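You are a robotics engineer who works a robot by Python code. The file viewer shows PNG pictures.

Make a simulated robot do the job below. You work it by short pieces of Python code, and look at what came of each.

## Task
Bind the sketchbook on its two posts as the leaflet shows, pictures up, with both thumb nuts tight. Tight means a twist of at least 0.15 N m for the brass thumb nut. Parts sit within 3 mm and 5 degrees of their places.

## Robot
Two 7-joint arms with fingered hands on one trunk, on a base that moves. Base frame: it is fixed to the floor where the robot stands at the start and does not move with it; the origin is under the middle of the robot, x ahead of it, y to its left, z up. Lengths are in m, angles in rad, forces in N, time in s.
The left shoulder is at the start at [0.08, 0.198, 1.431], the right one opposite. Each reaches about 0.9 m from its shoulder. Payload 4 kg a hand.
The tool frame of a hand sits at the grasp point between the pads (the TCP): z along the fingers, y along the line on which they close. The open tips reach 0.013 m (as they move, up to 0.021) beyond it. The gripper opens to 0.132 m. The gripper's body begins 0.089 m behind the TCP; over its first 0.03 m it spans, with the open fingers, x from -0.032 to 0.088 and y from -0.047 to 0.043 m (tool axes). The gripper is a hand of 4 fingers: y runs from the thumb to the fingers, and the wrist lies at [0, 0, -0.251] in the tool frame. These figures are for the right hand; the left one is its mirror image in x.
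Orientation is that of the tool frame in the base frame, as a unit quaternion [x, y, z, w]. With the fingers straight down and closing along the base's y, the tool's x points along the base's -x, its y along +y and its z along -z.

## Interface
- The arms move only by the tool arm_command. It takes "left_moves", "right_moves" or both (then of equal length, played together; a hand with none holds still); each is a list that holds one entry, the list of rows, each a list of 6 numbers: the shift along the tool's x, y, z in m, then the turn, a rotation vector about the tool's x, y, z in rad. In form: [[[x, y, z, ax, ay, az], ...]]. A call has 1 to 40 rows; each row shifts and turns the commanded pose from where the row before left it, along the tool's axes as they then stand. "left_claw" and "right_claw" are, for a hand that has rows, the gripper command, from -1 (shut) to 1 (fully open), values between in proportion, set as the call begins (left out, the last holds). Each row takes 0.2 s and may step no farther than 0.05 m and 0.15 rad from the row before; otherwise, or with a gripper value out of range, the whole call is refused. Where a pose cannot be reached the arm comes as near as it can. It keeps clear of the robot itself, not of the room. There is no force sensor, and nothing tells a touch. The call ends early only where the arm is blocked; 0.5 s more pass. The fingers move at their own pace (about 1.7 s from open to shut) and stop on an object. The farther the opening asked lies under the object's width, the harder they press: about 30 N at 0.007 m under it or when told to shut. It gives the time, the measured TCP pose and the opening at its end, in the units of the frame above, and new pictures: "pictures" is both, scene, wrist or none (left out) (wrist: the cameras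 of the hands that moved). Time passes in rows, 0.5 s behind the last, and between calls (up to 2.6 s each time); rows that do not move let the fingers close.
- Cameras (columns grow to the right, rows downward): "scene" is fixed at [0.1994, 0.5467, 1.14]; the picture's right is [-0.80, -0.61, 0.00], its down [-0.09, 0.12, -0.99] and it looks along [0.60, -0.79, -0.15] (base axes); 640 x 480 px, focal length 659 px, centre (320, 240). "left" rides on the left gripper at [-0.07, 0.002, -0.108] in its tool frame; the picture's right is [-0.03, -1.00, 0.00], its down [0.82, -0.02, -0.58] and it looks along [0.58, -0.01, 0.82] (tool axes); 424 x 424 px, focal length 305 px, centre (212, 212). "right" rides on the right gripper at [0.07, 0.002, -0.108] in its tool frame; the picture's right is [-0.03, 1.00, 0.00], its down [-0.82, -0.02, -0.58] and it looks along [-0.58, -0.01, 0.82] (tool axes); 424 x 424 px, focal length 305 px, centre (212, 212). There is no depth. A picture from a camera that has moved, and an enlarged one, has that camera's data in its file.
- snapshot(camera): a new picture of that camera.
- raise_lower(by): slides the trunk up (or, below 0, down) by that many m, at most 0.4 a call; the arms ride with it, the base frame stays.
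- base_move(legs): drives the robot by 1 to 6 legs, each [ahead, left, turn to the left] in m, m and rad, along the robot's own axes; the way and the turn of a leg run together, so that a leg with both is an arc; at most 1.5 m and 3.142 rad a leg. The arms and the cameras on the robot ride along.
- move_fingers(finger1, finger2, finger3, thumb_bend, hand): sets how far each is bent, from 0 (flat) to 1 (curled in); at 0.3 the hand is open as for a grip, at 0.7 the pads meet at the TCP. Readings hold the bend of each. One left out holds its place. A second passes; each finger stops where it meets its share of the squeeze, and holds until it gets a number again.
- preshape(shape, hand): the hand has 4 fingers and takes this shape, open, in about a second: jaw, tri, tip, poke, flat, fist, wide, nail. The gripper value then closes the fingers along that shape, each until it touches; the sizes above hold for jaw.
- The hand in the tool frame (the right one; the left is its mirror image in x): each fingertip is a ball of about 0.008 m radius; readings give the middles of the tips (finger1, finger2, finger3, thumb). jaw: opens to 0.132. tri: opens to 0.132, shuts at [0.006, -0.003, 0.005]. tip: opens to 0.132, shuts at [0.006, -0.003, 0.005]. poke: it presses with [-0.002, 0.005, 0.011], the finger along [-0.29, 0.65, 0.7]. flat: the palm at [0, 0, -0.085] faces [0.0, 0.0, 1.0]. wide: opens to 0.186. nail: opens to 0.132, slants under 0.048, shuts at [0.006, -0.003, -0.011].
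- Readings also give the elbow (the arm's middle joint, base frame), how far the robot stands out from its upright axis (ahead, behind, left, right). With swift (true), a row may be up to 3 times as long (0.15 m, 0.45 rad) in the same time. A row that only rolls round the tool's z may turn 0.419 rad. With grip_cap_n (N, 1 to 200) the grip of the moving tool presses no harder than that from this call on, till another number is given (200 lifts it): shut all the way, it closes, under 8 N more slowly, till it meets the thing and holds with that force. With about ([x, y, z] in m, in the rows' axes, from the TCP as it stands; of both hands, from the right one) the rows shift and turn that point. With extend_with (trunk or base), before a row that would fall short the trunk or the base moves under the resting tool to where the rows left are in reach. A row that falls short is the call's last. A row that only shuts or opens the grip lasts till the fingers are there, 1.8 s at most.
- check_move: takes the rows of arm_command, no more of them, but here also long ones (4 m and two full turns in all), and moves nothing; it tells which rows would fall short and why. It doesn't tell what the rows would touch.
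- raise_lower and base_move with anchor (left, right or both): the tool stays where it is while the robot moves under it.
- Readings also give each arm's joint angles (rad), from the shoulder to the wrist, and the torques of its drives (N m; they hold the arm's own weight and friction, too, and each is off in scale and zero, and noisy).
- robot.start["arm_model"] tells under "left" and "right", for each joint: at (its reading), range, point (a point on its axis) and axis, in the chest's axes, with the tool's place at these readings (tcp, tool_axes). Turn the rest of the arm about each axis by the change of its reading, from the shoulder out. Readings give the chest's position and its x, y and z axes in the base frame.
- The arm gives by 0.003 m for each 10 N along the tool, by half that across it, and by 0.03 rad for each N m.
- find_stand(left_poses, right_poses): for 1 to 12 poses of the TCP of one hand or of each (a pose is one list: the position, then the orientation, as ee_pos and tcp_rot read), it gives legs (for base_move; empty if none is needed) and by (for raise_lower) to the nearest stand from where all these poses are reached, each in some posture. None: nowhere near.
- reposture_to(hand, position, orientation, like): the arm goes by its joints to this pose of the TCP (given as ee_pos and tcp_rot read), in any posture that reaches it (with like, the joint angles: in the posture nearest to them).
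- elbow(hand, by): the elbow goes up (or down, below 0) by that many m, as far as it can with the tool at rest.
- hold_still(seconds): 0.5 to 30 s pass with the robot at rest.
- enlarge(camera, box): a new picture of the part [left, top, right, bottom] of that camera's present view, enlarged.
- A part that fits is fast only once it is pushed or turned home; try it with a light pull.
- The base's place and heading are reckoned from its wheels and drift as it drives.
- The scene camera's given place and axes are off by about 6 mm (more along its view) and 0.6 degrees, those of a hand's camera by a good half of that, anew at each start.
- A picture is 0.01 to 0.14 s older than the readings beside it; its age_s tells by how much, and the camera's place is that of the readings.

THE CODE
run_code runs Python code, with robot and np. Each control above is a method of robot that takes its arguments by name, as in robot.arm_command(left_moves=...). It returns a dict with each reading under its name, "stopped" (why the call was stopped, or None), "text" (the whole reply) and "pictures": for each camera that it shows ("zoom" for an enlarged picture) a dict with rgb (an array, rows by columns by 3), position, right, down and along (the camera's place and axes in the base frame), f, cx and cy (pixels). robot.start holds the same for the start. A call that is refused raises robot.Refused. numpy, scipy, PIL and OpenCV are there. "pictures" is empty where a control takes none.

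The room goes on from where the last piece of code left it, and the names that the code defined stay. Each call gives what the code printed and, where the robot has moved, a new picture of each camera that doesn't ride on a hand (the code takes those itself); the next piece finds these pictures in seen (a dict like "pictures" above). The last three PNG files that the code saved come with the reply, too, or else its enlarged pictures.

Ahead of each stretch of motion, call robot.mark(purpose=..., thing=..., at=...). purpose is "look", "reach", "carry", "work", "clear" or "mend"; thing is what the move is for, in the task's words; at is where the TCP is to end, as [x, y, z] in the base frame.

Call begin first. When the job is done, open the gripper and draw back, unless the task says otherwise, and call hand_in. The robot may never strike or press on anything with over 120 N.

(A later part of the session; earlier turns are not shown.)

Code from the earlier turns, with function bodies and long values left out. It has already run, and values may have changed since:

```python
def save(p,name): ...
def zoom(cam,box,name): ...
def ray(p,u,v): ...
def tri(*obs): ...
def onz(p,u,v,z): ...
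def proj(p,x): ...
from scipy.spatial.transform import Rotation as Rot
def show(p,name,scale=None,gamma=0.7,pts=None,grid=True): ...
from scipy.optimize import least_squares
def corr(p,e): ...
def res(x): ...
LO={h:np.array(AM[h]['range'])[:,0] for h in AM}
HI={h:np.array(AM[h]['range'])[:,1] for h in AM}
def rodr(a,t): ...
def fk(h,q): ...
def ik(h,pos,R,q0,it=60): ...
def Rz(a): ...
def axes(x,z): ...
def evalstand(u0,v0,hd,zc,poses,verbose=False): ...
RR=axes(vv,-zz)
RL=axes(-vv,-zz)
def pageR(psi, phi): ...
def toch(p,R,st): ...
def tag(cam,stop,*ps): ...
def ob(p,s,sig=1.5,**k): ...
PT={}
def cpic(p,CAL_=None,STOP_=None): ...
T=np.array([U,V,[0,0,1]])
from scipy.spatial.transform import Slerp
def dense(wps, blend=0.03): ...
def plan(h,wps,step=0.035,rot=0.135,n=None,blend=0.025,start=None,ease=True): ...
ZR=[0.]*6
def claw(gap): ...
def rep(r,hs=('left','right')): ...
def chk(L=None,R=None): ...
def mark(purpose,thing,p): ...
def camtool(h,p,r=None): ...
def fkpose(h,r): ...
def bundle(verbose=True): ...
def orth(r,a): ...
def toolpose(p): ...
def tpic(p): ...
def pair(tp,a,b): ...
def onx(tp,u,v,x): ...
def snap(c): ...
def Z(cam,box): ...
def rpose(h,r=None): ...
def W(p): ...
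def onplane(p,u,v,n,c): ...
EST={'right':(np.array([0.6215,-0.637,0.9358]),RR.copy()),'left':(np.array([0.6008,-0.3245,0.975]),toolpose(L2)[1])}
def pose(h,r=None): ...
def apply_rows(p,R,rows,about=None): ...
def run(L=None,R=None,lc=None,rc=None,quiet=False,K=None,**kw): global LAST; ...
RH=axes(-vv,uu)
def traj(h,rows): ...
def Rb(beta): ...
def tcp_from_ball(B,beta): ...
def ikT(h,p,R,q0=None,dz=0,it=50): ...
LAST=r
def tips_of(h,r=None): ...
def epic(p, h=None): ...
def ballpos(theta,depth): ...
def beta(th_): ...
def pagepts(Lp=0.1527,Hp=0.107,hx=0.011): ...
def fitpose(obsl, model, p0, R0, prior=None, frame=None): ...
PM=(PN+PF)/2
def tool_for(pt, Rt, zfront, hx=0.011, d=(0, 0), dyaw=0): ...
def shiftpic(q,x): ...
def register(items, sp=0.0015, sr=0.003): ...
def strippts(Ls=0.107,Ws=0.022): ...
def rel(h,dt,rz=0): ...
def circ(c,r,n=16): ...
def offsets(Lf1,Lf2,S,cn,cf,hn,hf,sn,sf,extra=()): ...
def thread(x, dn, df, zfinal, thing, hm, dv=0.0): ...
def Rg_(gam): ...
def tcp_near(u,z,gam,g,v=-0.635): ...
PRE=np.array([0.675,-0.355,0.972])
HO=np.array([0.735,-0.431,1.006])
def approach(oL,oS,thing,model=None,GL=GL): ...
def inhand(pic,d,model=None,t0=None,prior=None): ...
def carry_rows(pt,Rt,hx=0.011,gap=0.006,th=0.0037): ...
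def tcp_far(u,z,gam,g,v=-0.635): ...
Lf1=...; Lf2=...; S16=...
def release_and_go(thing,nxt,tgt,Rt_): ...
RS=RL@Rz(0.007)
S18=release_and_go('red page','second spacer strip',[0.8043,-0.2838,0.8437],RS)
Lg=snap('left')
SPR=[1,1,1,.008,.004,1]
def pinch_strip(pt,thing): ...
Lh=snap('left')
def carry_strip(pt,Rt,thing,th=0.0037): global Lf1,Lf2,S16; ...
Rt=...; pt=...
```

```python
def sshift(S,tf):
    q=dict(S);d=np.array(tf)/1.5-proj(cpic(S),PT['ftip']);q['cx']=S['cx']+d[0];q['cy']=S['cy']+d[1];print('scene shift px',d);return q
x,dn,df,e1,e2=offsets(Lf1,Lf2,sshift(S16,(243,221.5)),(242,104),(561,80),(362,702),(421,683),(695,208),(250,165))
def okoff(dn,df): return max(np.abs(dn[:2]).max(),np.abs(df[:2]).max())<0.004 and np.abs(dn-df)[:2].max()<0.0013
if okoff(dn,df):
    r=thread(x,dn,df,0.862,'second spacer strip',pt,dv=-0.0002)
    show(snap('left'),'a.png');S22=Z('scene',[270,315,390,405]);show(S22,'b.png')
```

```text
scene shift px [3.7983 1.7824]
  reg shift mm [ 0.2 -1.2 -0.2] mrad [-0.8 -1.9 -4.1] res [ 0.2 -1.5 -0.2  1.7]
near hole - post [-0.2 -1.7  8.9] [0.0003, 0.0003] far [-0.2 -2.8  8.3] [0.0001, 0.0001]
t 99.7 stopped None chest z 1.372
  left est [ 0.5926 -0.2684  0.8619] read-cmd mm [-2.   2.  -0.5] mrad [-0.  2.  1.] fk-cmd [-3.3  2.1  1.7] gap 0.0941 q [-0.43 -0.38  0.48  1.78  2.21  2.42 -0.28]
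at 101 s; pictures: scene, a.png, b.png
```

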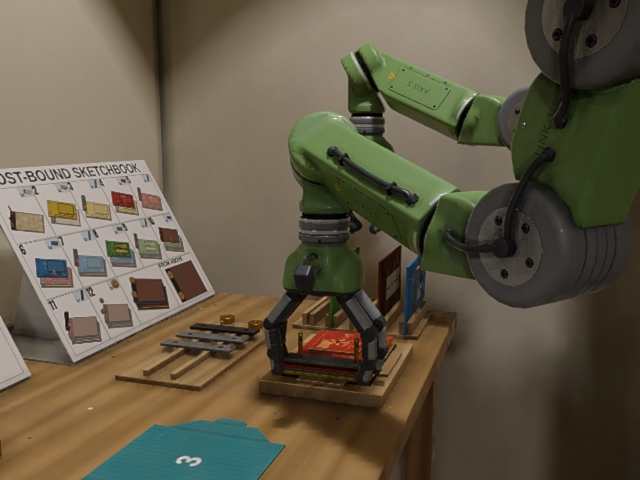

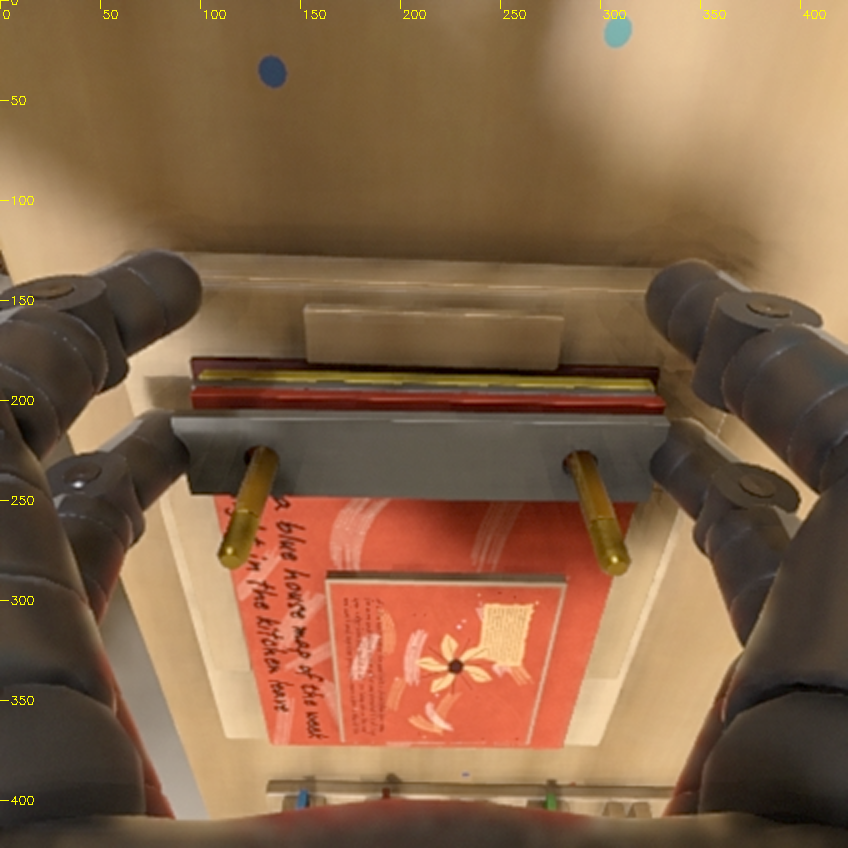

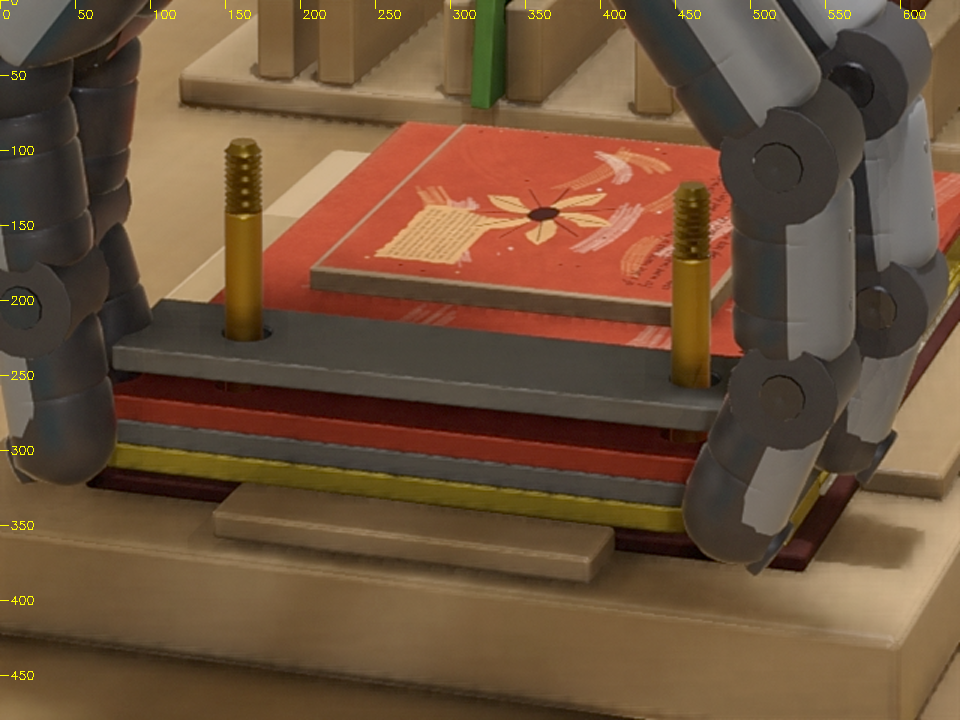

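```python
mark('clear','second spacer strip',pose('left')[0]+[0,0,0.06])
run([ZR,ZR],lc=claw(0.124),quiet=True)
show(Z('scene',[270,315,390,405]),'a.png')
D=np.array([0,0,-0.058])
for gam in(-10,-5,0):
    w=[tcp_far(0.5495,0.965,gam,0.020),tcp_far(0.5495,0.916,gam,0.020),(np.array([0.539,-0.635,0.921]),RR),(np.array([0.539,-0.635,0.955]),RR),(np.array([0.542,-0.56,0.995]),RR),(np.array([0.545,-0.47,1.0]),RR),(np.array([0.735,-0.45,1.006]),RR)]
    rows=plan('right',[(p+D,R) for p,R in w],step=0.03,blend=0.006);print(gam,len(rows));chk(R=rows)
```

```text
-10 22
every row is in reach
right fingertips at the last pose, as now bent (base frame): [[0.85, -0.168, 0.944], [0.862, -0.201, 0.944], [0.828, -0.213, 0.944], [0.817, -0.179, 0.944]]
-5 21
every row is in reach
right fingertips at the last pose, as now bent (base frame): [[0.85, -0.168, 0.944], [0.862, -0.202, 0.944], [0.828, -0.213, 0.944], [0.817, -0.179, 0.944]]
0 20
every row is in reach
right fingertips at the last pose, as now bent (base frame): [[0.85, -0.168, 0.944], [0.863, -0.201, 0.944], [0.829, -0.213, 0.944], [0.817, -0.179, 0.944]]
at 103 s; pictures: scene, a.png
```

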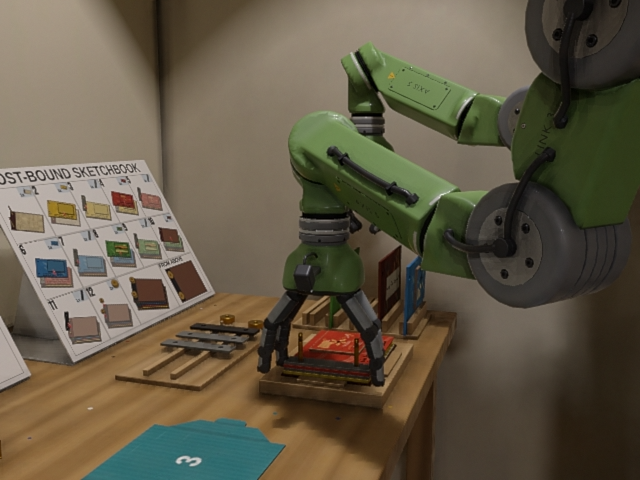

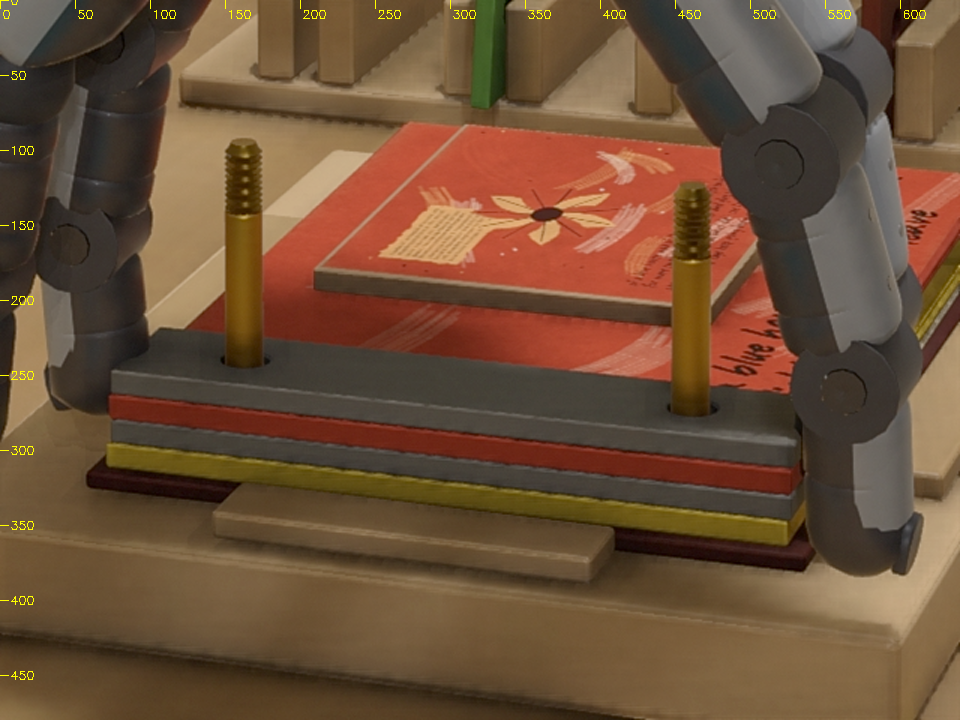

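```python
def trunk(by):
    global LAST
    z0=LAST['chest position'][2];r=robot.raise_lower(by=by);LAST=r;dz=r['chest position'][2]-z0;print('trunk',dz,r['stopped'])
    for h in EST:
        pr_=EST[h][0]+[0,0,dz];print(h,(rpose(h)[0]-pr_)*1e3);EST[h]=(0.7*pr_+0.3*rpose(h)[0],EST[h][1])
trunk(0.056)
WAIT=np.array([0.675,-0.245,0.99])
p_,R_=pose('left')
Lr=plan('left',[([0.60,-0.262,0.96],Slerp([0,1],Rot.from_matrix([RL,RH]))(0.15).as_matrix()),(WAIT,RH)],step=0.03,blend=0.02)
hb=tcp_far(0.5495,0.962,-8,0.020)
Rr=plan('right',[(hb[0]+[0.01,0,0.025],Rg_(-6)),hb],step=0.025,blend=0.014)
c=chk(Lr,Rr)
if 'every row is in reach' in c['text']:
    mark('reach','blue page',hb[0]);run(Lr,Rr)
    Rq=Z('right',[100,40,340,280]);show(Rq,'a.png')
```

```text
trunk 0.05469999999999997 None
right [ 0.5168 -0.363   1.15  ]
left [-0.3451  1.2985  1.0696]
every row is in reach
left fingertips at the last pose, as now bent (base frame): [[0.716, 0.004, 0.921], [0.729, -0.03, 0.921], [0.728, -0.03, 1.061], [0.717, 0.005, 1.061]]
right fingertips at the last pose, as now bent (base frame): [[0.718, -0.408, 0.962], [0.731, -0.441, 0.963], [0.697, -0.453, 0.957], [0.685, -0.419, 0.958]]
t 106.2 stopped stopped in row 6 (right hand): the arm was blocked (arm near the robot's body); the commanded pose is now the measured one chest z 1.4267
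  left est [ 0.617  -0.2583  0.9668] read-cmd mm [-58.  -13.3 -23.2] mrad [   0. 1072.    2.] fk-cmd [-59.7 -13.6 -22.3] gap 0.1244 q [-0.67 -0.54  0.37  2.12  2.13  1.95  0.16]
  right est [ 0.5592 -0.6311  1.0011] read-cmd mm [28.3  3.9 36.7] mrad [ 4. 52. -1.] fk-cmd [26.7  3.8 36.6] gap 0.0208 q [ 0.32 -0.72  1.25  1.42  2.29  2.39  1.73]
at 106 s; pictures: scene, a.png
```

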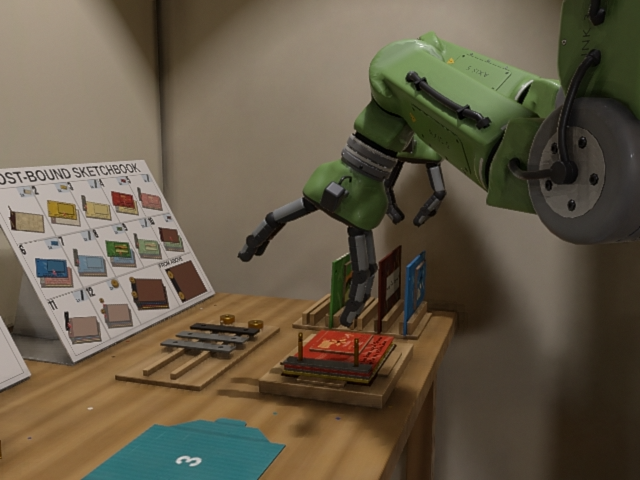

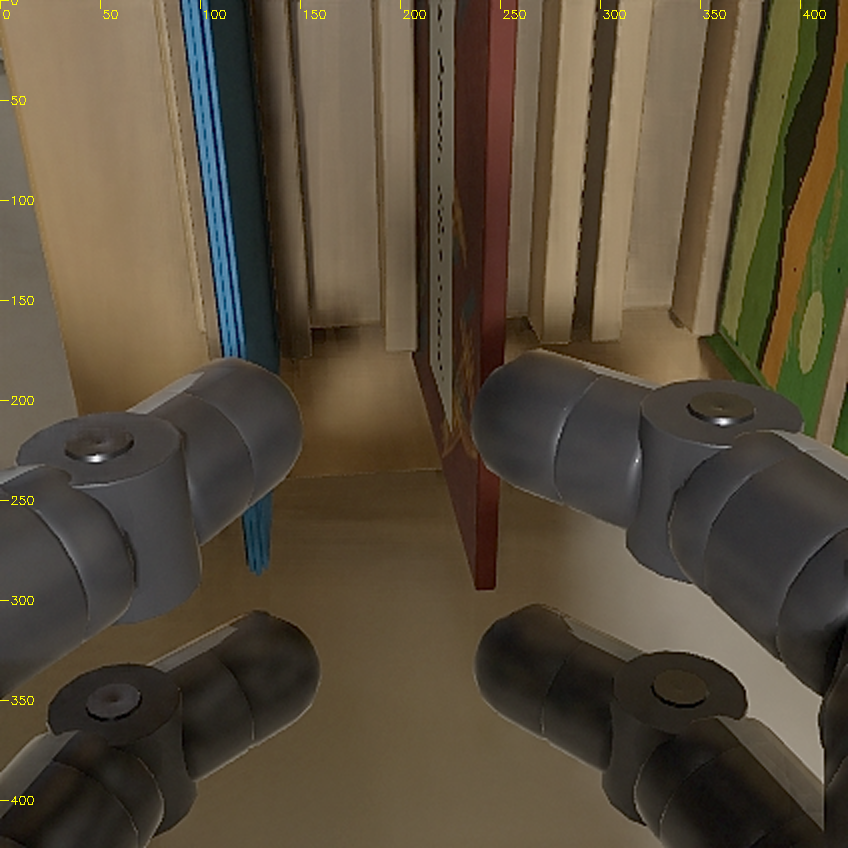

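```python
def nullscan(h,p,R):
    A=np.array(LAST['chest axes']).T;c=np.array(LAST['chest position']);pc=A.T@(T.T@np.array(p)-c);Rc=A.T@T.T@R
    q=np.array(LAST[h+'_joint angles']);out=[]
    for q2 in np.arange(-0.9,0.01,0.1):
        def f(y):
            qq=np.r_[y[0],q2,y[1:]];a,b,_,_=fk(h,qq);return np.r_[a-pc,0.25*Rot.from_matrix(b@Rc.T).as_rotvec()]
        s=least_squares(f,np.r_[q[0],q[2:]],bounds=(np.delete(LO[h],1),np.delete(HI[h],1)))
        if np.linalg.norm(s.fun)<1e-3: out.append(np.r_[s.x[0],q2,s.x[1:]].round(2))
    return out
for nm,(p,R) in [('now',pose('right')),('hover',hb),('grasp',tcp_far(0.5495,0.916,-8,0.020)),('lift',([0.54,-0.635,0.95],RR)),('l2',([0.542,-0.56,0.99],RR)),('l3',([0.545,-0.47,1.0],RR))]:
    print(nm);[print('   ',o) for o in nullscan('right',p,R)]
print(LAST['right_elbow'])
```

```text
now
    [ 0.32 -0.9   1.56  1.16  2.43  2.17  1.87]
    [ 0.32 -0.8   1.39  1.3   2.36  2.28  1.8 ]
    [ 0.32 -0.7   1.23  1.42  2.28  2.4   1.73]
    [ 0.32 -0.6   1.06  1.55  2.2   2.51  1.64]
    [ 0.32 -0.5   0.9   1.66  2.1   2.64  1.55]
    [ 0.32 -0.4   0.74  1.78  1.98  2.77  1.43]
hover
    [ 0.41 -0.9   1.29  1.41  2.52  2.07  1.84]
    [ 0.41 -0.8   1.13  1.52  2.47  2.16  1.79]
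    [ 0.41 -0.7   0.97  1.64  2.41  2.25  1.74]
    [ 0.41 -0.6   0.81  1.75  2.36  2.34  1.69]
    [ 0.41 -0.5   0.64  1.86  2.3   2.42  1.64]
    [ 0.41 -0.4   0.47  1.97  2.25  2.49  1.59]
    [ 0.41 -0.3   0.3   2.07  2.2   2.56  1.54]
    [ 0.41 -0.2   0.12  2.18  2.15  2.61  1.5 ]
    [ 0.41 -0.1  -0.07  2.28  2.13  2.65  1.47]
    [ 0.41 -0.   -0.26  2.38  2.12  2.65  1.46]
grasp
    [ 0.41 -0.9   1.28  1.27  2.63  1.86  1.94]
    [ 0.41 -0.8   1.1   1.41  2.59  1.95  1.9 ]
    [ 0.41 -0.7   0.93  1.54  2.54  2.03  1.86]
    [ 0.41 -0.6   0.75  1.67  2.5   2.11  1.82]
    [ 0.41 -0.5   0.58  1.78  2.46  2.17  1.79]
    [ 0.41 -0.4   0.4   1.9   2.43  2.23  1.76]
    [ 0.41 -0.3   0.22  2.01  2.4   2.27  1.73]
    [ 0.41 -0.2   0.03  2.11  2.38  2.3   1.71]
    [ 0.41 -0.1  -0.16  2.21  2.37  2.32  1.7 ]
    [ 0.41 -0.   -0.36  2.31  2.37  2.31  1.71]
lift
    [ 0.32 -0.9   1.57  0.98  2.47  2.02  1.94]
    [ 0.32 -0.8   1.37  1.16  2.4   2.15  1.87]
    [ 0.32 -0.7   1.19  1.31  2.33  2.26  1.8 ]
    [ 0.32 -0.6   1.01  1.45  2.25  2.37  1.73]
    [ 0.32 -0.5   0.83  1.58  2.18  2.47  1.65]
    [ 0.32 -0.4   0.66  1.7   2.1   2.57  1.57]
    [ 0.32 -0.3   0.48  1.82  2.02  2.66  1.5 ]
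    [ 0.32 -0.2   0.3   1.93  1.95  2.75  1.42]
    [ 0.32 -0.1   0.11  2.04  1.88  2.83  1.35]
    [ 0.32 -0.   -0.08  2.15  1.84  2.86  1.31]
l2
    [ 0.09 -0.9   1.37  1.39  2.26  2.36  1.96]
    [ 0.09 -0.8   1.22  1.5   2.17  2.48  1.88]
    [ 0.09 -0.7   1.06  1.61  2.07  2.6   1.78]
    [ 0.09 -0.6   0.91  1.72  1.95  2.75  1.66]
l3
    [-0.24 -0.9   1.33  1.48  2.19  2.46  2.23]
    [-0.24 -0.8   1.18  1.58  2.09  2.58  2.13]
    [-0.24 -0.7   1.03  1.69  1.97  2.72  2.01]
[0.419, -0.3687, 1.174]
at 106 s; pictures: none, as the robot has not moved
```

```python
mark('mend','blue page',hb[0])
r=robot.elbow(hand='right',by=-0.05);LAST=r;print(r['stopped'],r['right_joint angles'],r['right_elbow'],rpose('right')[0],pose('right')[0])
Lr=plan('left',[(WAIT,RH)],step=0.03)
Rr=plan('right',[([0.55,-0.634,0.975],Rg_(-6)),hb],step=0.015,blend=0.01)
c=chk(Lr,Rr)
if 'every row is in reach' in c['text']:
    mark('reach','blue page',hb[0]);run(Lr,Rr,K=0.5)
    Rq=Z('right',[100,40,340,280]);show(Rq,'a.png')
```

```text
None [0.323, -0.705, 1.237, 1.426, 2.272, 2.41, 1.714] [0.4226, -0.3671, 1.1669] [ 0.5592 -0.6307  1.001 ] [ 0.5592 -0.6311  1.0011]
every row is in reach
left fingertips at the last pose, as now bent (base frame): [[0.717, 0.003, 0.92], [0.728, -0.031, 0.92], [0.728, -0.031, 1.06], [0.717, 0.003, 1.06]]
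right fingertips at the last pose, as now bent (base frame): [[0.719, -0.408, 0.961], [0.731, -0.442, 0.961], [0.697, -0.454, 0.956], [0.686, -0.42, 0.956]]
t 108.6 stopped stopped in row 6 (right hand): the arm was blocked (arm near the robot's body); the commanded pose is now the measured one chest z 1.4238
  left est [ 0.642  -0.2524  0.9755] read-cmd mm [-33.   -7.4 -14.5] mrad [  0. 626.   7.] fk-cmd [-34.5  -5.4 -13.1] gap 0.1244 q [-0.89 -0.6   0.19  2.12  1.84  1.54  0.72]
  right est [ 0.5396 -0.6358  0.9672] read-cmd mm [ 8.6 -0.8  2.8] mrad [ 1. 15.  1.] fk-cmd [7.3 0.7 2.9] gap 0.0208 q [ 0.39 -0.74  1.09  1.54  2.41  2.24  1.77]
at 109 s; pictures: scene, a.png
```

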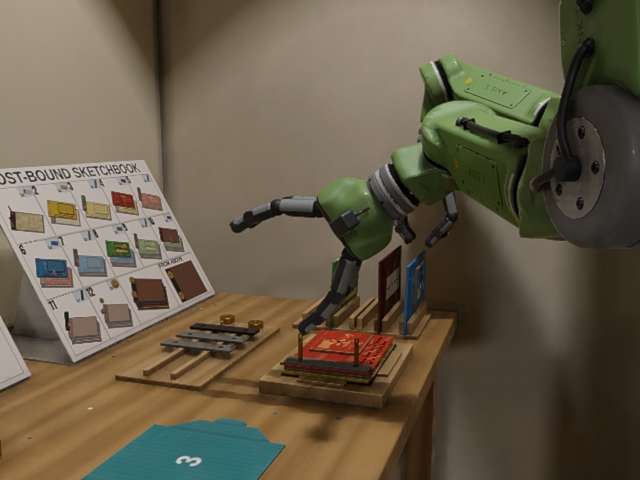

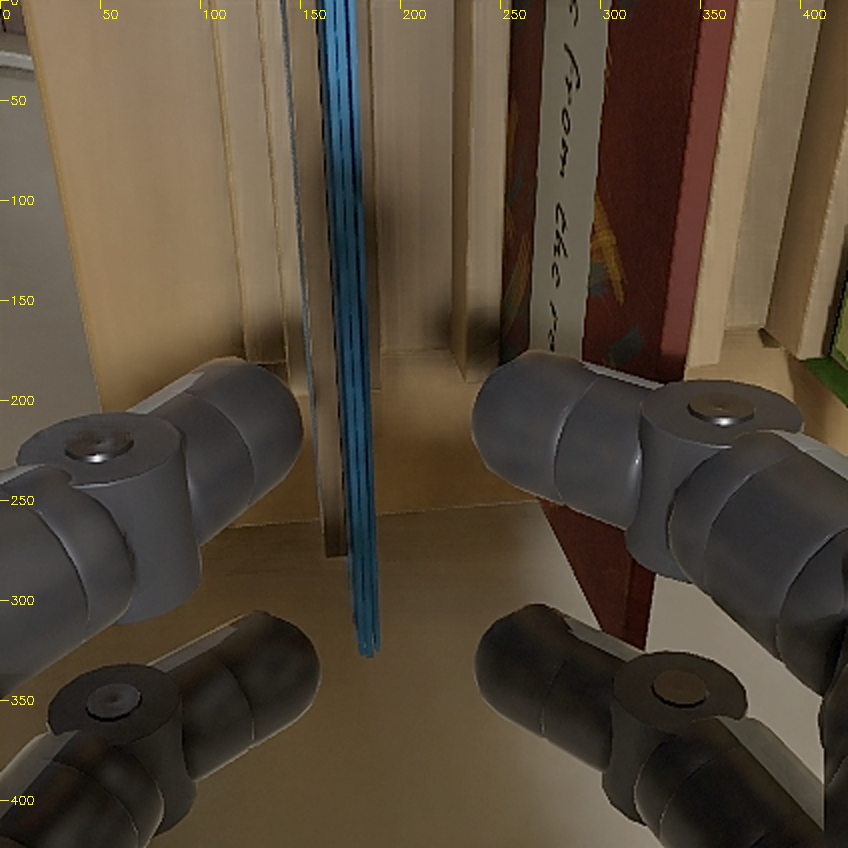

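```python
mark('reach','blue page',WAIT)
run(plan('left',[(WAIT,RH)],step=0.03))
mark('mend','blue page',pose('right')[0])
print(LAST['right_elbow'])
r=robot.elbow(hand='right',by=-0.06);LAST=r;print(r['text'])
```

```text
t 110.3 stopped None chest z 1.4238
  left est [ 0.6748 -0.2446  0.9905] read-cmd mm [-0.8  1.5  2. ] mrad [ 2. -0.  2.] fk-cmd [-1.5  2.7  3. ] gap 0.1244 q [-0.95 -0.46 -0.01  1.78  1.06  1.38  1.47]
[0.3918, -0.3587, 1.1552]
clock: 111.5
left_ee_pos: [0.7189, -0.0144, 0.9924]
left_tcp_rot: [0.576, -0.412, 0.412, -0.573]
left_finger_gap: 0.1244
left_shape: jaw
left_bend: [0.32, 0.32, 0.33, 0.32]
left_fingertips: [[-0.0191, 0.0697, 0.0054], [0.018, 0.0698, 0.0058], [0.0177, -0.0701, 0.0042], [-0.0179, -0.0707, 0.0058]]
left_joint angles: [-0.942, -0.56, 0.18, 1.682, 1.063, 1.377, 1.475]
left_joint torques: [0.39, 0.47, 5.02, 6.73, -0.97, -0.18, -0.05]
left_elbow: [0.2848, 0.1126, 1.1087]
right_ee_pos: [0.7151, -0.4287, 0.9676]
right_tcp_rot: [0.582, 0.811, 0.052, 0.038]
right_finger_gap: 0.0208
right_shape: jaw
right_bend: [0.64, 0.64, 0.64, 0.63]
right_fingertips: [[0.0177, 0.0172, 0.0045], [-0.0173, 0.0185, 0.0046], [-0.0175, -0.0173, 0.005], [0.0184, -0.0178, 0.0049]]
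right_joint angles: [0.386, -0.365, 0.478, 1.963, 2.168, 2.583, 1.534]
right_joint torques: [0.16, 3.96, 7.51, 5.91, -0.08, 0.13, 0.02]
right_elbow: [0.4082, -0.3616, 1.1012]
trunk travel left (down, up): [-0.833, 0.007]
robot x, y, heading: [0.3085, -0.179, 0.125]
stands out: [0.443, 0.275, 0.367, 0.356]
chest position: [0.3117, -0.1798, 1.4191]
chest axes: [[0.9926, 0.1218, -0.0008], [-0.1218, 0.9926, 0.0002], [0.0009, -0.0001, 1.0]]
at 112 s; pictures: scene
```

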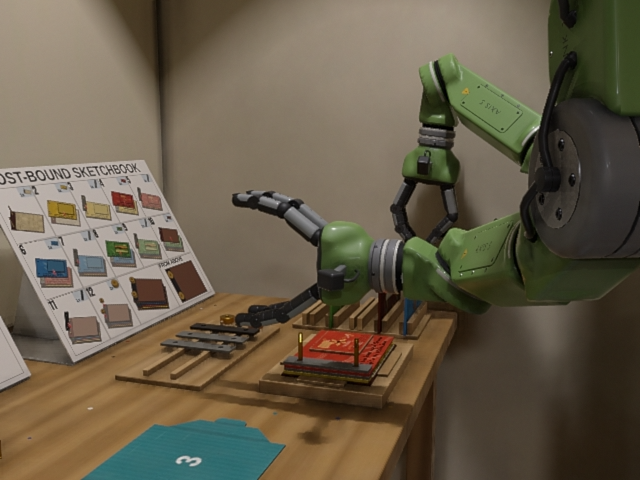

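```python
Rq=Z('right',[100,40,340,280]);e=epic(Rq);m=T@onz(e,358/2,656/2,0.937);print(m,T@PT['blueTR'],pose('right')[0],rpose('right')[0])
show(Rq,'b.png')
du=(T@PT['blueTR'])[0]-m[0];p_,R_=pose('right');EST['right']=(p_+[du,0,0],R_)
w=[tcp_far(0.5497,0.948,-5,0.020),tcp_far(0.5497,0.916,-5,0.020)]
rows=plan('right',w,step=0.009,blend=0.004);c=chk(R=rows)
if abs(du)<0.003 and 'every row is in reach' in c['text']:
    mark('reach','blue page',w[-1][0]);run(R=rows)
    Rq=Z('right',[100,60,380,340]);show(Rq,'a.png')
```

```text
[ 0.5373 -0.6704  0.937 ] [ 0.5367 -0.6698  0.9372] [ 0.5396 -0.6358  0.9672] [ 0.5395 -0.6357  0.9676]
every row is in reach
right fingertips at the last pose, as now bent (base frame): [[0.719, -0.408, 0.915], [0.731, -0.441, 0.916], [0.697, -0.453, 0.912], [0.686, -0.419, 0.912]]
t 113.9 stopped None chest z 1.4191
  right est [ 0.5317 -0.6348  0.9196] read-cmd mm [1.4 0.9 0.7] mrad [-1. -4.  0.] fk-cmd [ 0.5  1.  -0.2] gap 0.0208 q [ 0.38 -0.32  0.33  1.93  2.31  2.37  1.69]
at 114 s; pictures: scene, b.png, a.png
```

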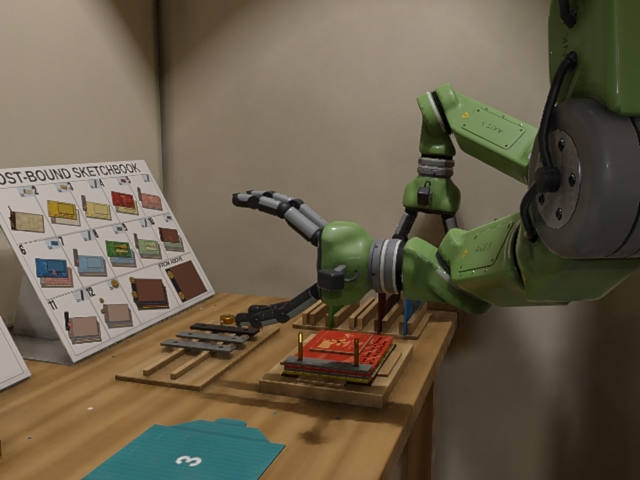

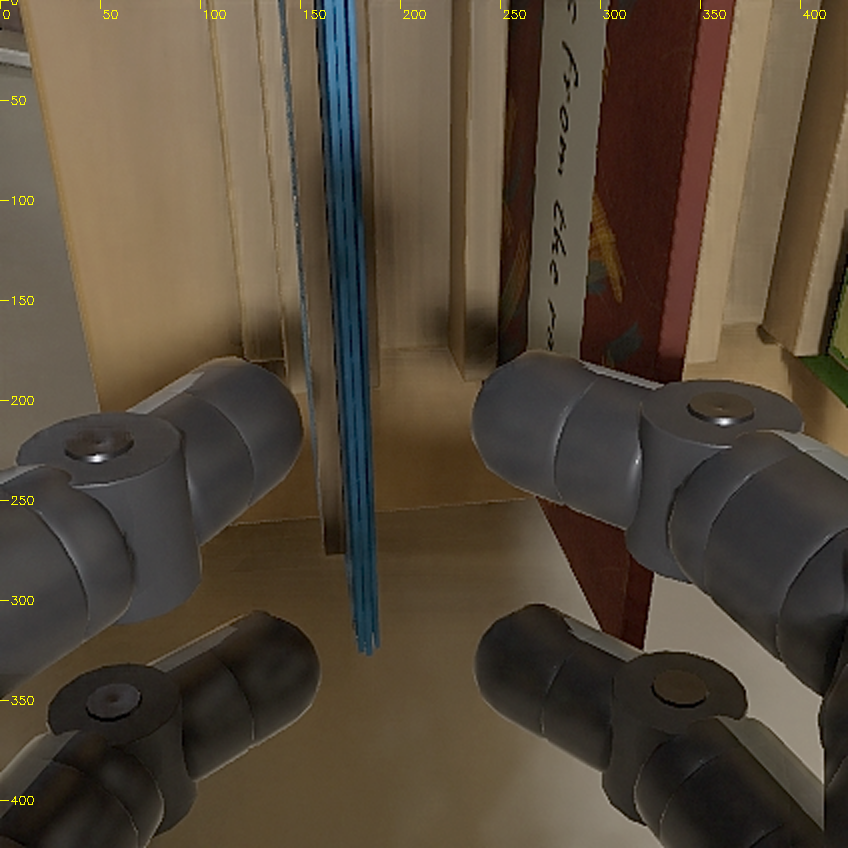

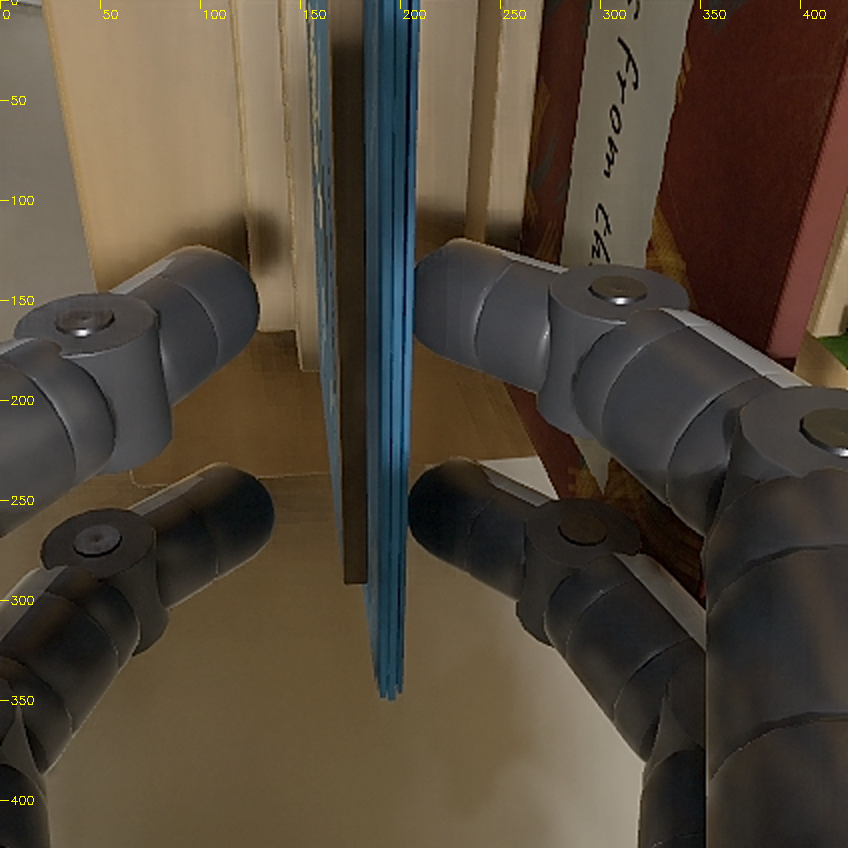

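```python
R5_=Rg_(-4.5)
tg=np.array([0.5368,-0.635,0.9196])
run(R=plan('right',[(tg,R5_)],step=0.003,ease=False),rc=claw(0.012),quiet=True)
r=run(R=[ZR],rc=-1,grip_cap_n=12);print(r['right_fingertips'])
show(Z('right',[100,60,340,330]),'a.png')
mark('carry','blue page',HO)
r=run(R=plan('right',[(tg+[0.001,0,0.028],R5_)],step=0.011))
show(Z('right',[100,60,340,330]),'b.png')
rows=plan('right',[([0.54,-0.60,0.965],R5_),([0.545,-0.475,0.985],Rg_(-2)),([0.62,-0.462,0.995],Rg_(-3)),([0.735,-0.45,1.004],Rg_(-4)),(HO,Rg_(-4))],step=0.025,blend=0.015);chk(R=rows)
for a,b in traj('right',rows): print(a.round(3),ikT('right',a,b,it=12)[0].round(2))
```

```text
t 115.4 stopped None chest z 1.4191
  right est [ 0.5376 -0.6347  0.9194] read-cmd mm [ 1.3  0.5 -0.6] mrad [ 0. -4. -1.] fk-cmd [-0.1 -0.2 -0.9] gap 0.0117 q [ 0.36 -0.3   0.33  1.91  2.29  2.38  1.69]
[[0.0172, 0.0089, 0.0029], [-0.0177, 0.009, 0.0032], [-0.0179, -0.0097, 0.0041], [0.0175, -0.0098, 0.0027]]
t 116.7 stopped None chest z 1.4269
  right est [ 0.5378 -0.6351  0.9475] read-cmd mm [ 0.1 -0.4 -0.4] mrad [-5.  3. -2.] fk-cmd [-3.9  1.3 -0.1] gap 0.0116 q [ 0.36 -0.33  0.41  1.92  2.19  2.51  1.6 ]
every row is in reach
right fingertips at the last pose, as now bent (base frame): [[0.837, -0.152, 1.003], [0.849, -0.187, 1.003], [0.831, -0.193, 1.001], [0.819, -0.159, 1.002]]
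[ 0.538 -0.635  0.948] [ 0.36 -0.36  0.5   1.85  2.22  2.48  1.62]
[ 0.539 -0.622  0.954] [ 0.32 -0.39  0.53  1.86  2.19  2.51  1.64]
[ 0.54  -0.6    0.964] [ 0.25 -0.44  0.58  1.88  2.16  2.55  1.68]
[ 0.541 -0.576  0.969] [ 0.17 -0.48  0.62  1.89  2.12  2.58  1.73]
[ 0.542 -0.551  0.973] [ 0.08 -0.51  0.65  1.9   2.09  2.61  1.8 ]
[ 0.543 -0.527  0.977] [-0.01 -0.54  0.68  1.89  2.06  2.63  1.86]
[ 0.544 -0.503  0.981] [-0.11 -0.56  0.72  1.88  2.03  2.66  1.93]
[ 0.548 -0.479  0.985] [-0.2  -0.56  0.76  1.85  2.    2.7   1.99]
[ 0.57  -0.471  0.988] [-0.23 -0.5   0.78  1.77  1.98  2.71  2.01]
[ 0.594 -0.467  0.991] [-0.24 -0.42  0.78  1.7   1.98  2.72  2.01]
[ 0.618 -0.463  0.995] [-0.25 -0.33  0.77  1.64  1.98  2.72  2.02]
[ 0.642 -0.46   0.997] [-0.25 -0.24  0.73  1.58  1.98  2.71  2.03]
[ 0.666 -0.457  0.999] [-0.26 -0.13  0.68  1.53  2.    2.69  2.05]
[ 0.691 -0.455  1.001] [-0.26 -0.03  0.61  1.48  2.02  2.67  2.08]
[ 0.715 -0.452  1.002] [-0.26  0.08  0.53  1.44  2.05  2.63  2.11]
[ 0.735 -0.441  1.005] [-0.29  0.18  0.46  1.4   2.07  2.6   2.16]
[ 0.735 -0.431  1.006] [-0.31  0.18  0.46  1.4   2.07  2.6   2.17]
at 117 s; pictures: scene, a.png, b.png
```

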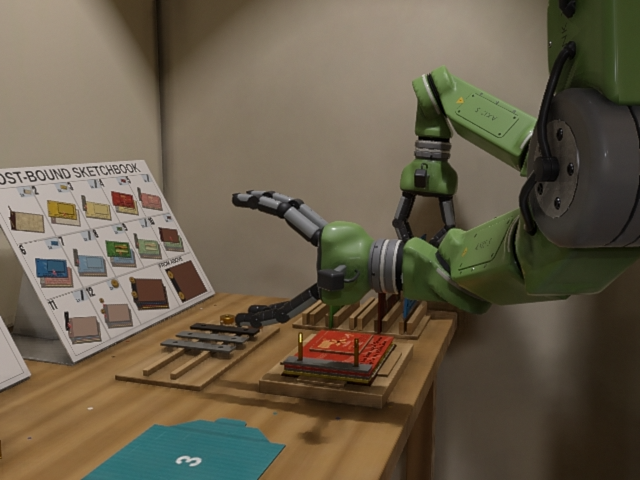

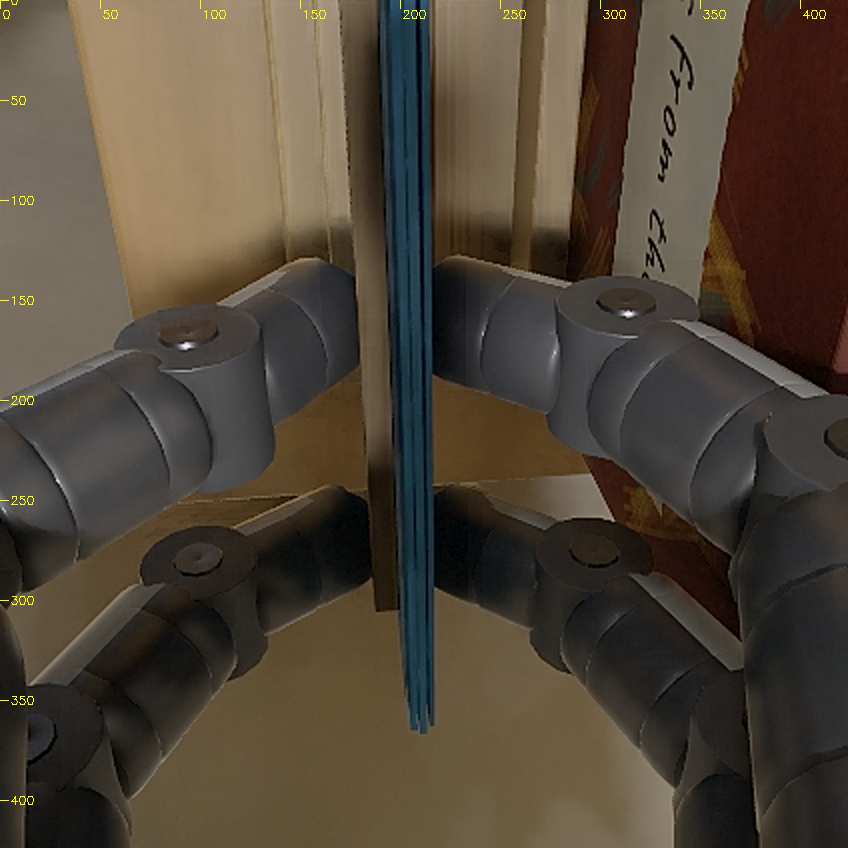

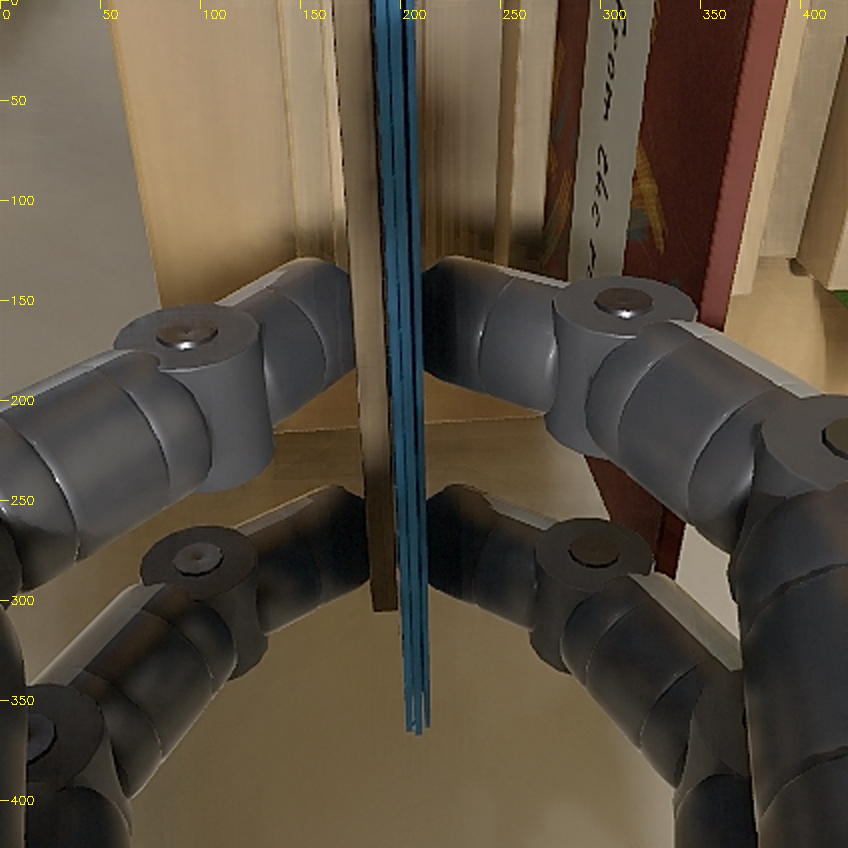

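```python
Rr=plan('right',[([0.54,-0.60,0.968],R5_),([0.545,-0.456,0.985],Rg_(-2)),([0.735,-0.445,1.004],Rg_(-3)),(HO,Rg_(-3))],step=0.025,blend=0.012)
Lr=[ZR]*(len(Rr)-1)+plan('left',[(PRE+[0,0,0.003],RH)],step=0.025)
print([a.round(3) for a,b in traj('right',Rr)][6:12]);c=chk(Lr,Rr)
if 'every row is in reach' in c['text']:
    run(Lr,Rr)
    La=snap('left');show(La,'a.png');S13=Z('scene',[205,190,365,330]);show(S13,'b.png')
```

```text
[array([ 0.543, -0.507,  0.979]), array([ 0.544, -0.483,  0.982]), array([ 0.547, -0.46 ,  0.985]), array([ 0.569, -0.455,  0.987]), array([ 0.593, -0.453,  0.99 ]), array([ 0.617, -0.452,  0.992])]
every row is in reach
left fingertips at the last pose, as now bent (base frame): [[0.753, -0.101, 0.906], [0.763, -0.135, 0.906], [0.763, -0.135, 1.046], [0.752, -0.101, 1.046]]
right fingertips at the last pose, as now bent (base frame): [[0.837, -0.152, 1.003], [0.849, -0.186, 1.003], [0.831, -0.192, 1.001], [0.819, -0.158, 1.002]]
t 121.6 stopped None chest z 1.4301
  left est [ 0.675  -0.3547  0.975 ] read-cmd mm [-0.   1.4  0.1] mrad [-1.  1.  3.] fk-cmd [-1.1  2.3  1.5] gap 0.1244 q [-1.11 -0.17  0.05  1.42  1.03  1.59  1.38]
  right est [ 0.7349 -0.431   1.0058] read-cmd mm [-0.2 -0.1 -0.8] mrad [3. 0. 3.] fk-cmd [-0.8  0.6 -0.8] gap 0.0114 q [-0.31  0.12  0.61  1.28  2.12  2.55  2.22]
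at 122 s; pictures: scene, a.png, b.png
```

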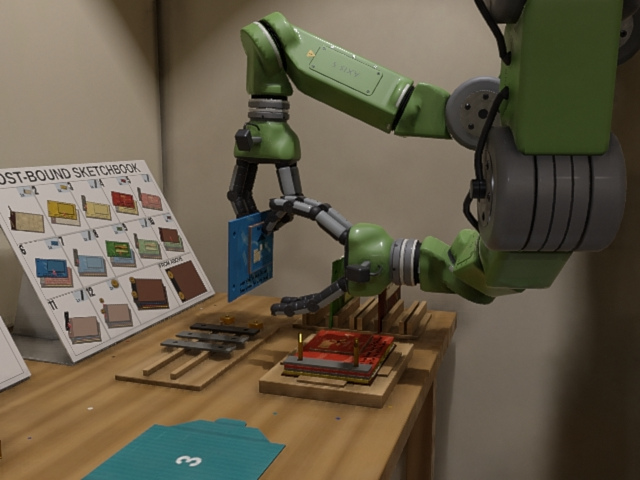

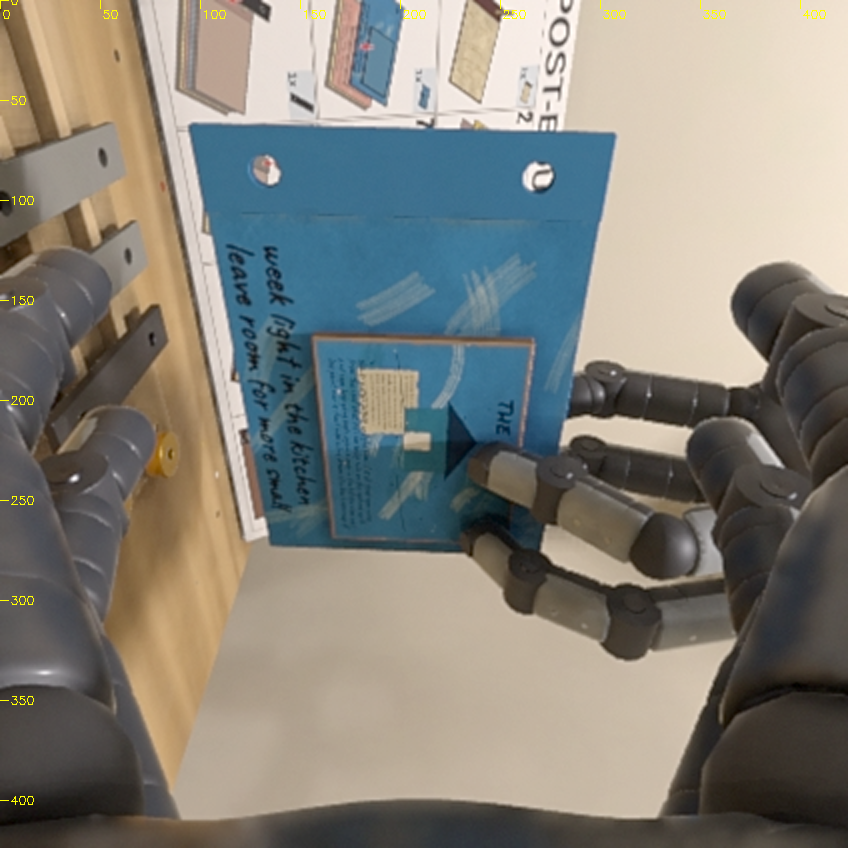

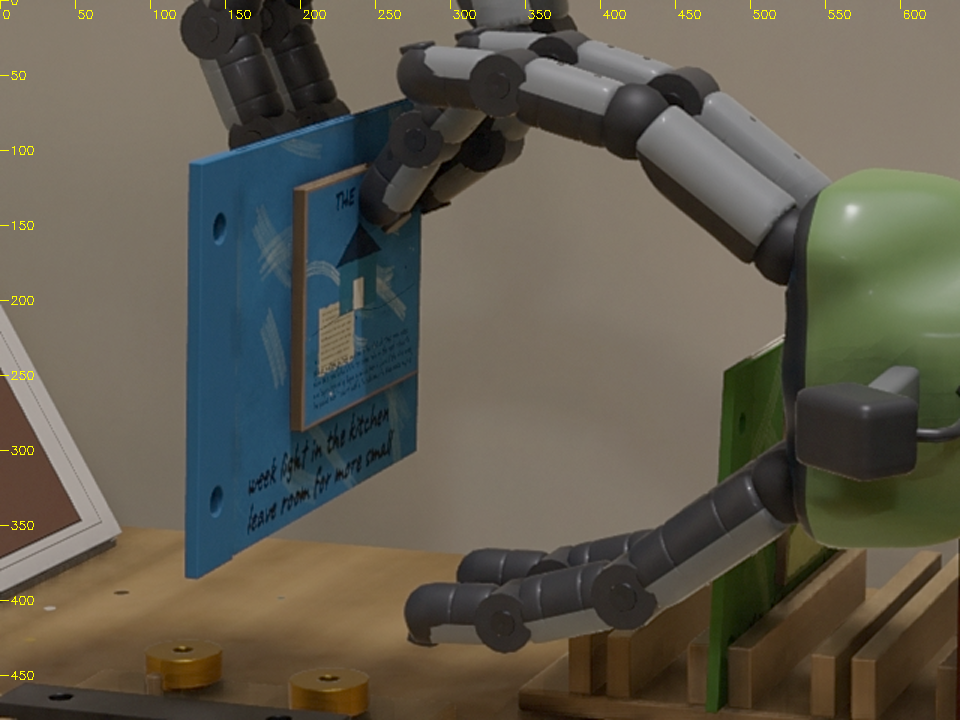

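```python
oL=(epic(La),2,dict(SB=(189,124),ST=(616,134),FB=(269,545),hB=(265,171),hT=(539,177)))
oS=(cpic(S13),1.5,dict(ST=(202,165),SB=(198,578),FB=(417,451),hT=(220,229),hB=(216,501)))
r=approach(oL,oS,'blue page',GL=np.array([0.041,0,0.002]))
Lb=snap('left');show(Lb,'a.png');S14=Z('scene',[200,190,320,330]);show(S14,'b.png')
```

```text
fit res [ 0.1 -0.1 -0.3 -0.6  0.6  0.1 -0.3  0.2 -0.1  0.3  0.1  0.3 -0.3 -0.3 -0.   0.5 -0.1 -0.7  0.4  0.2]
[ 0.7349 -0.3165  0.9684] [-0.0091 -0.0368  0.011 ]
t 123.4 stopped None chest z 1.4301
  left est [ 0.7335 -0.3578  0.9688] read-cmd mm [ 0.8 -1.2  0.5] mrad [-1.  2. -0.] fk-cmd [-2.1 -0.3  1.6] gap 0.1244 q [-0.93 -0.06  0.02  1.28  0.99  1.4   1.55]
at 123 s; pictures: scene, a.png, b.png
```

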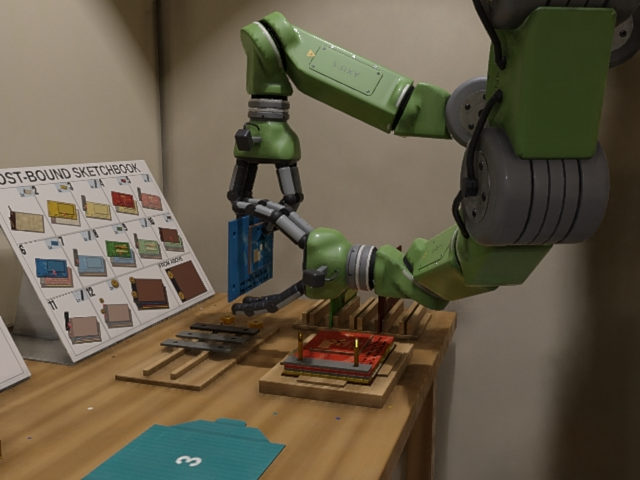

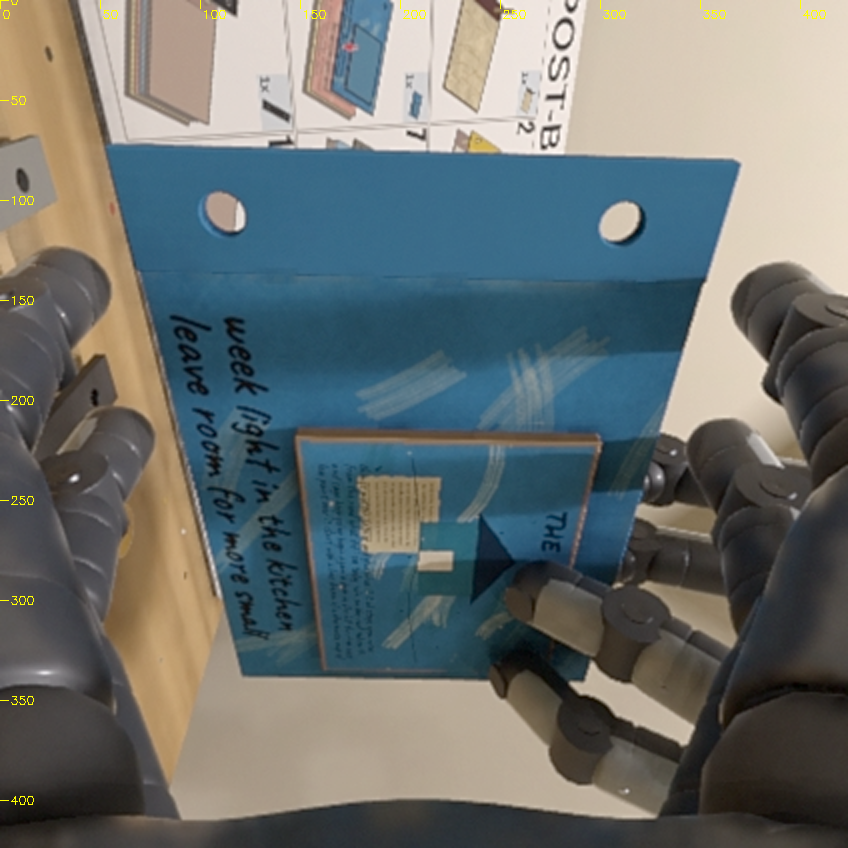

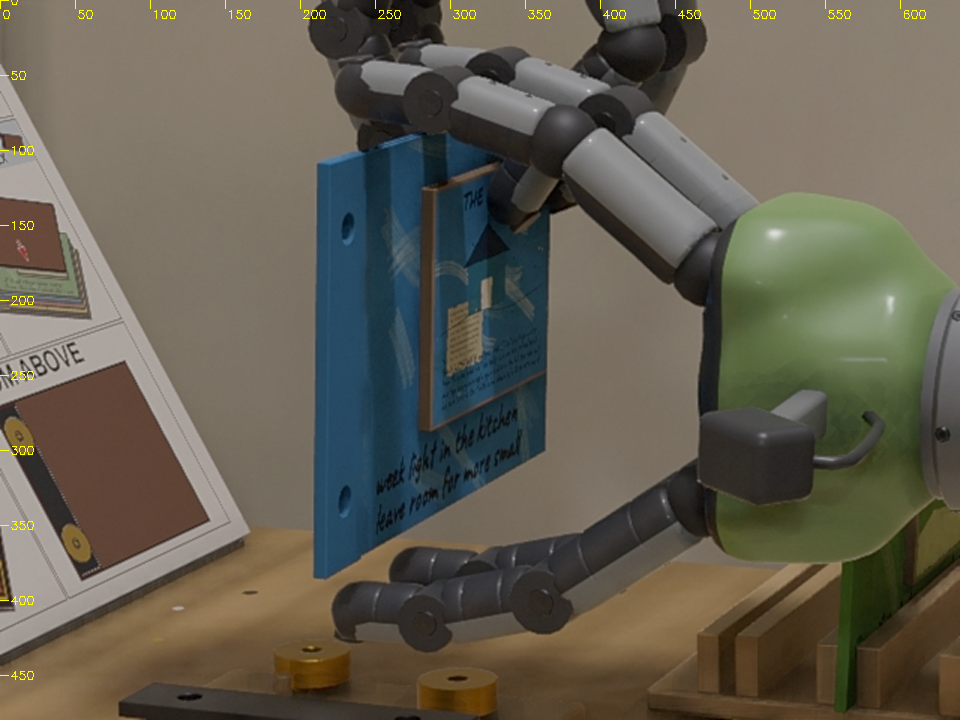

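```python
pt,Rt=inhand(Lb,dict(SB=(105,147),ST=(741,163),FB=(242,676),hB=(222,214),hT=(622,222)))
if abs(pt[2]-0.002)<0.0016 and abs(pt[1])<0.002:
    r=run([ZR],lc=-1,grip_cap_n=12);print(r['left_fingertips'])
    Lc=snap('left');show(Lc,'a.png');show(Z('scene',[200,190,320,330]),'b.png')
```

```text
fit res [ 0.2 -0.5 -0.4 -0.9 -0.1 -0.1 -0.2  0.5  0.5  1.1]
[-0.0436  0.0006  0.0026] [ 0.0013  0.0001 -0.0002]
t 125.0 stopped None chest z 1.4301
  left est [ 0.7332 -0.3578  0.9689] read-cmd mm [-1.2  0.   0.3] mrad [-1.  1.  2.] fk-cmd [-2.5  0.5  0.4] gap 0.1043 q [-0.93 -0.06  0.02  1.28  0.99  1.4   1.55]
[[-0.0179, 0.0598, 0.0049], [0.0182, 0.06, 0.0049], [0.0185, -0.0601, 0.0048], [-0.0189, -0.0601, 0.0055]]
at 125 s; pictures: scene, a.png, b.png
```

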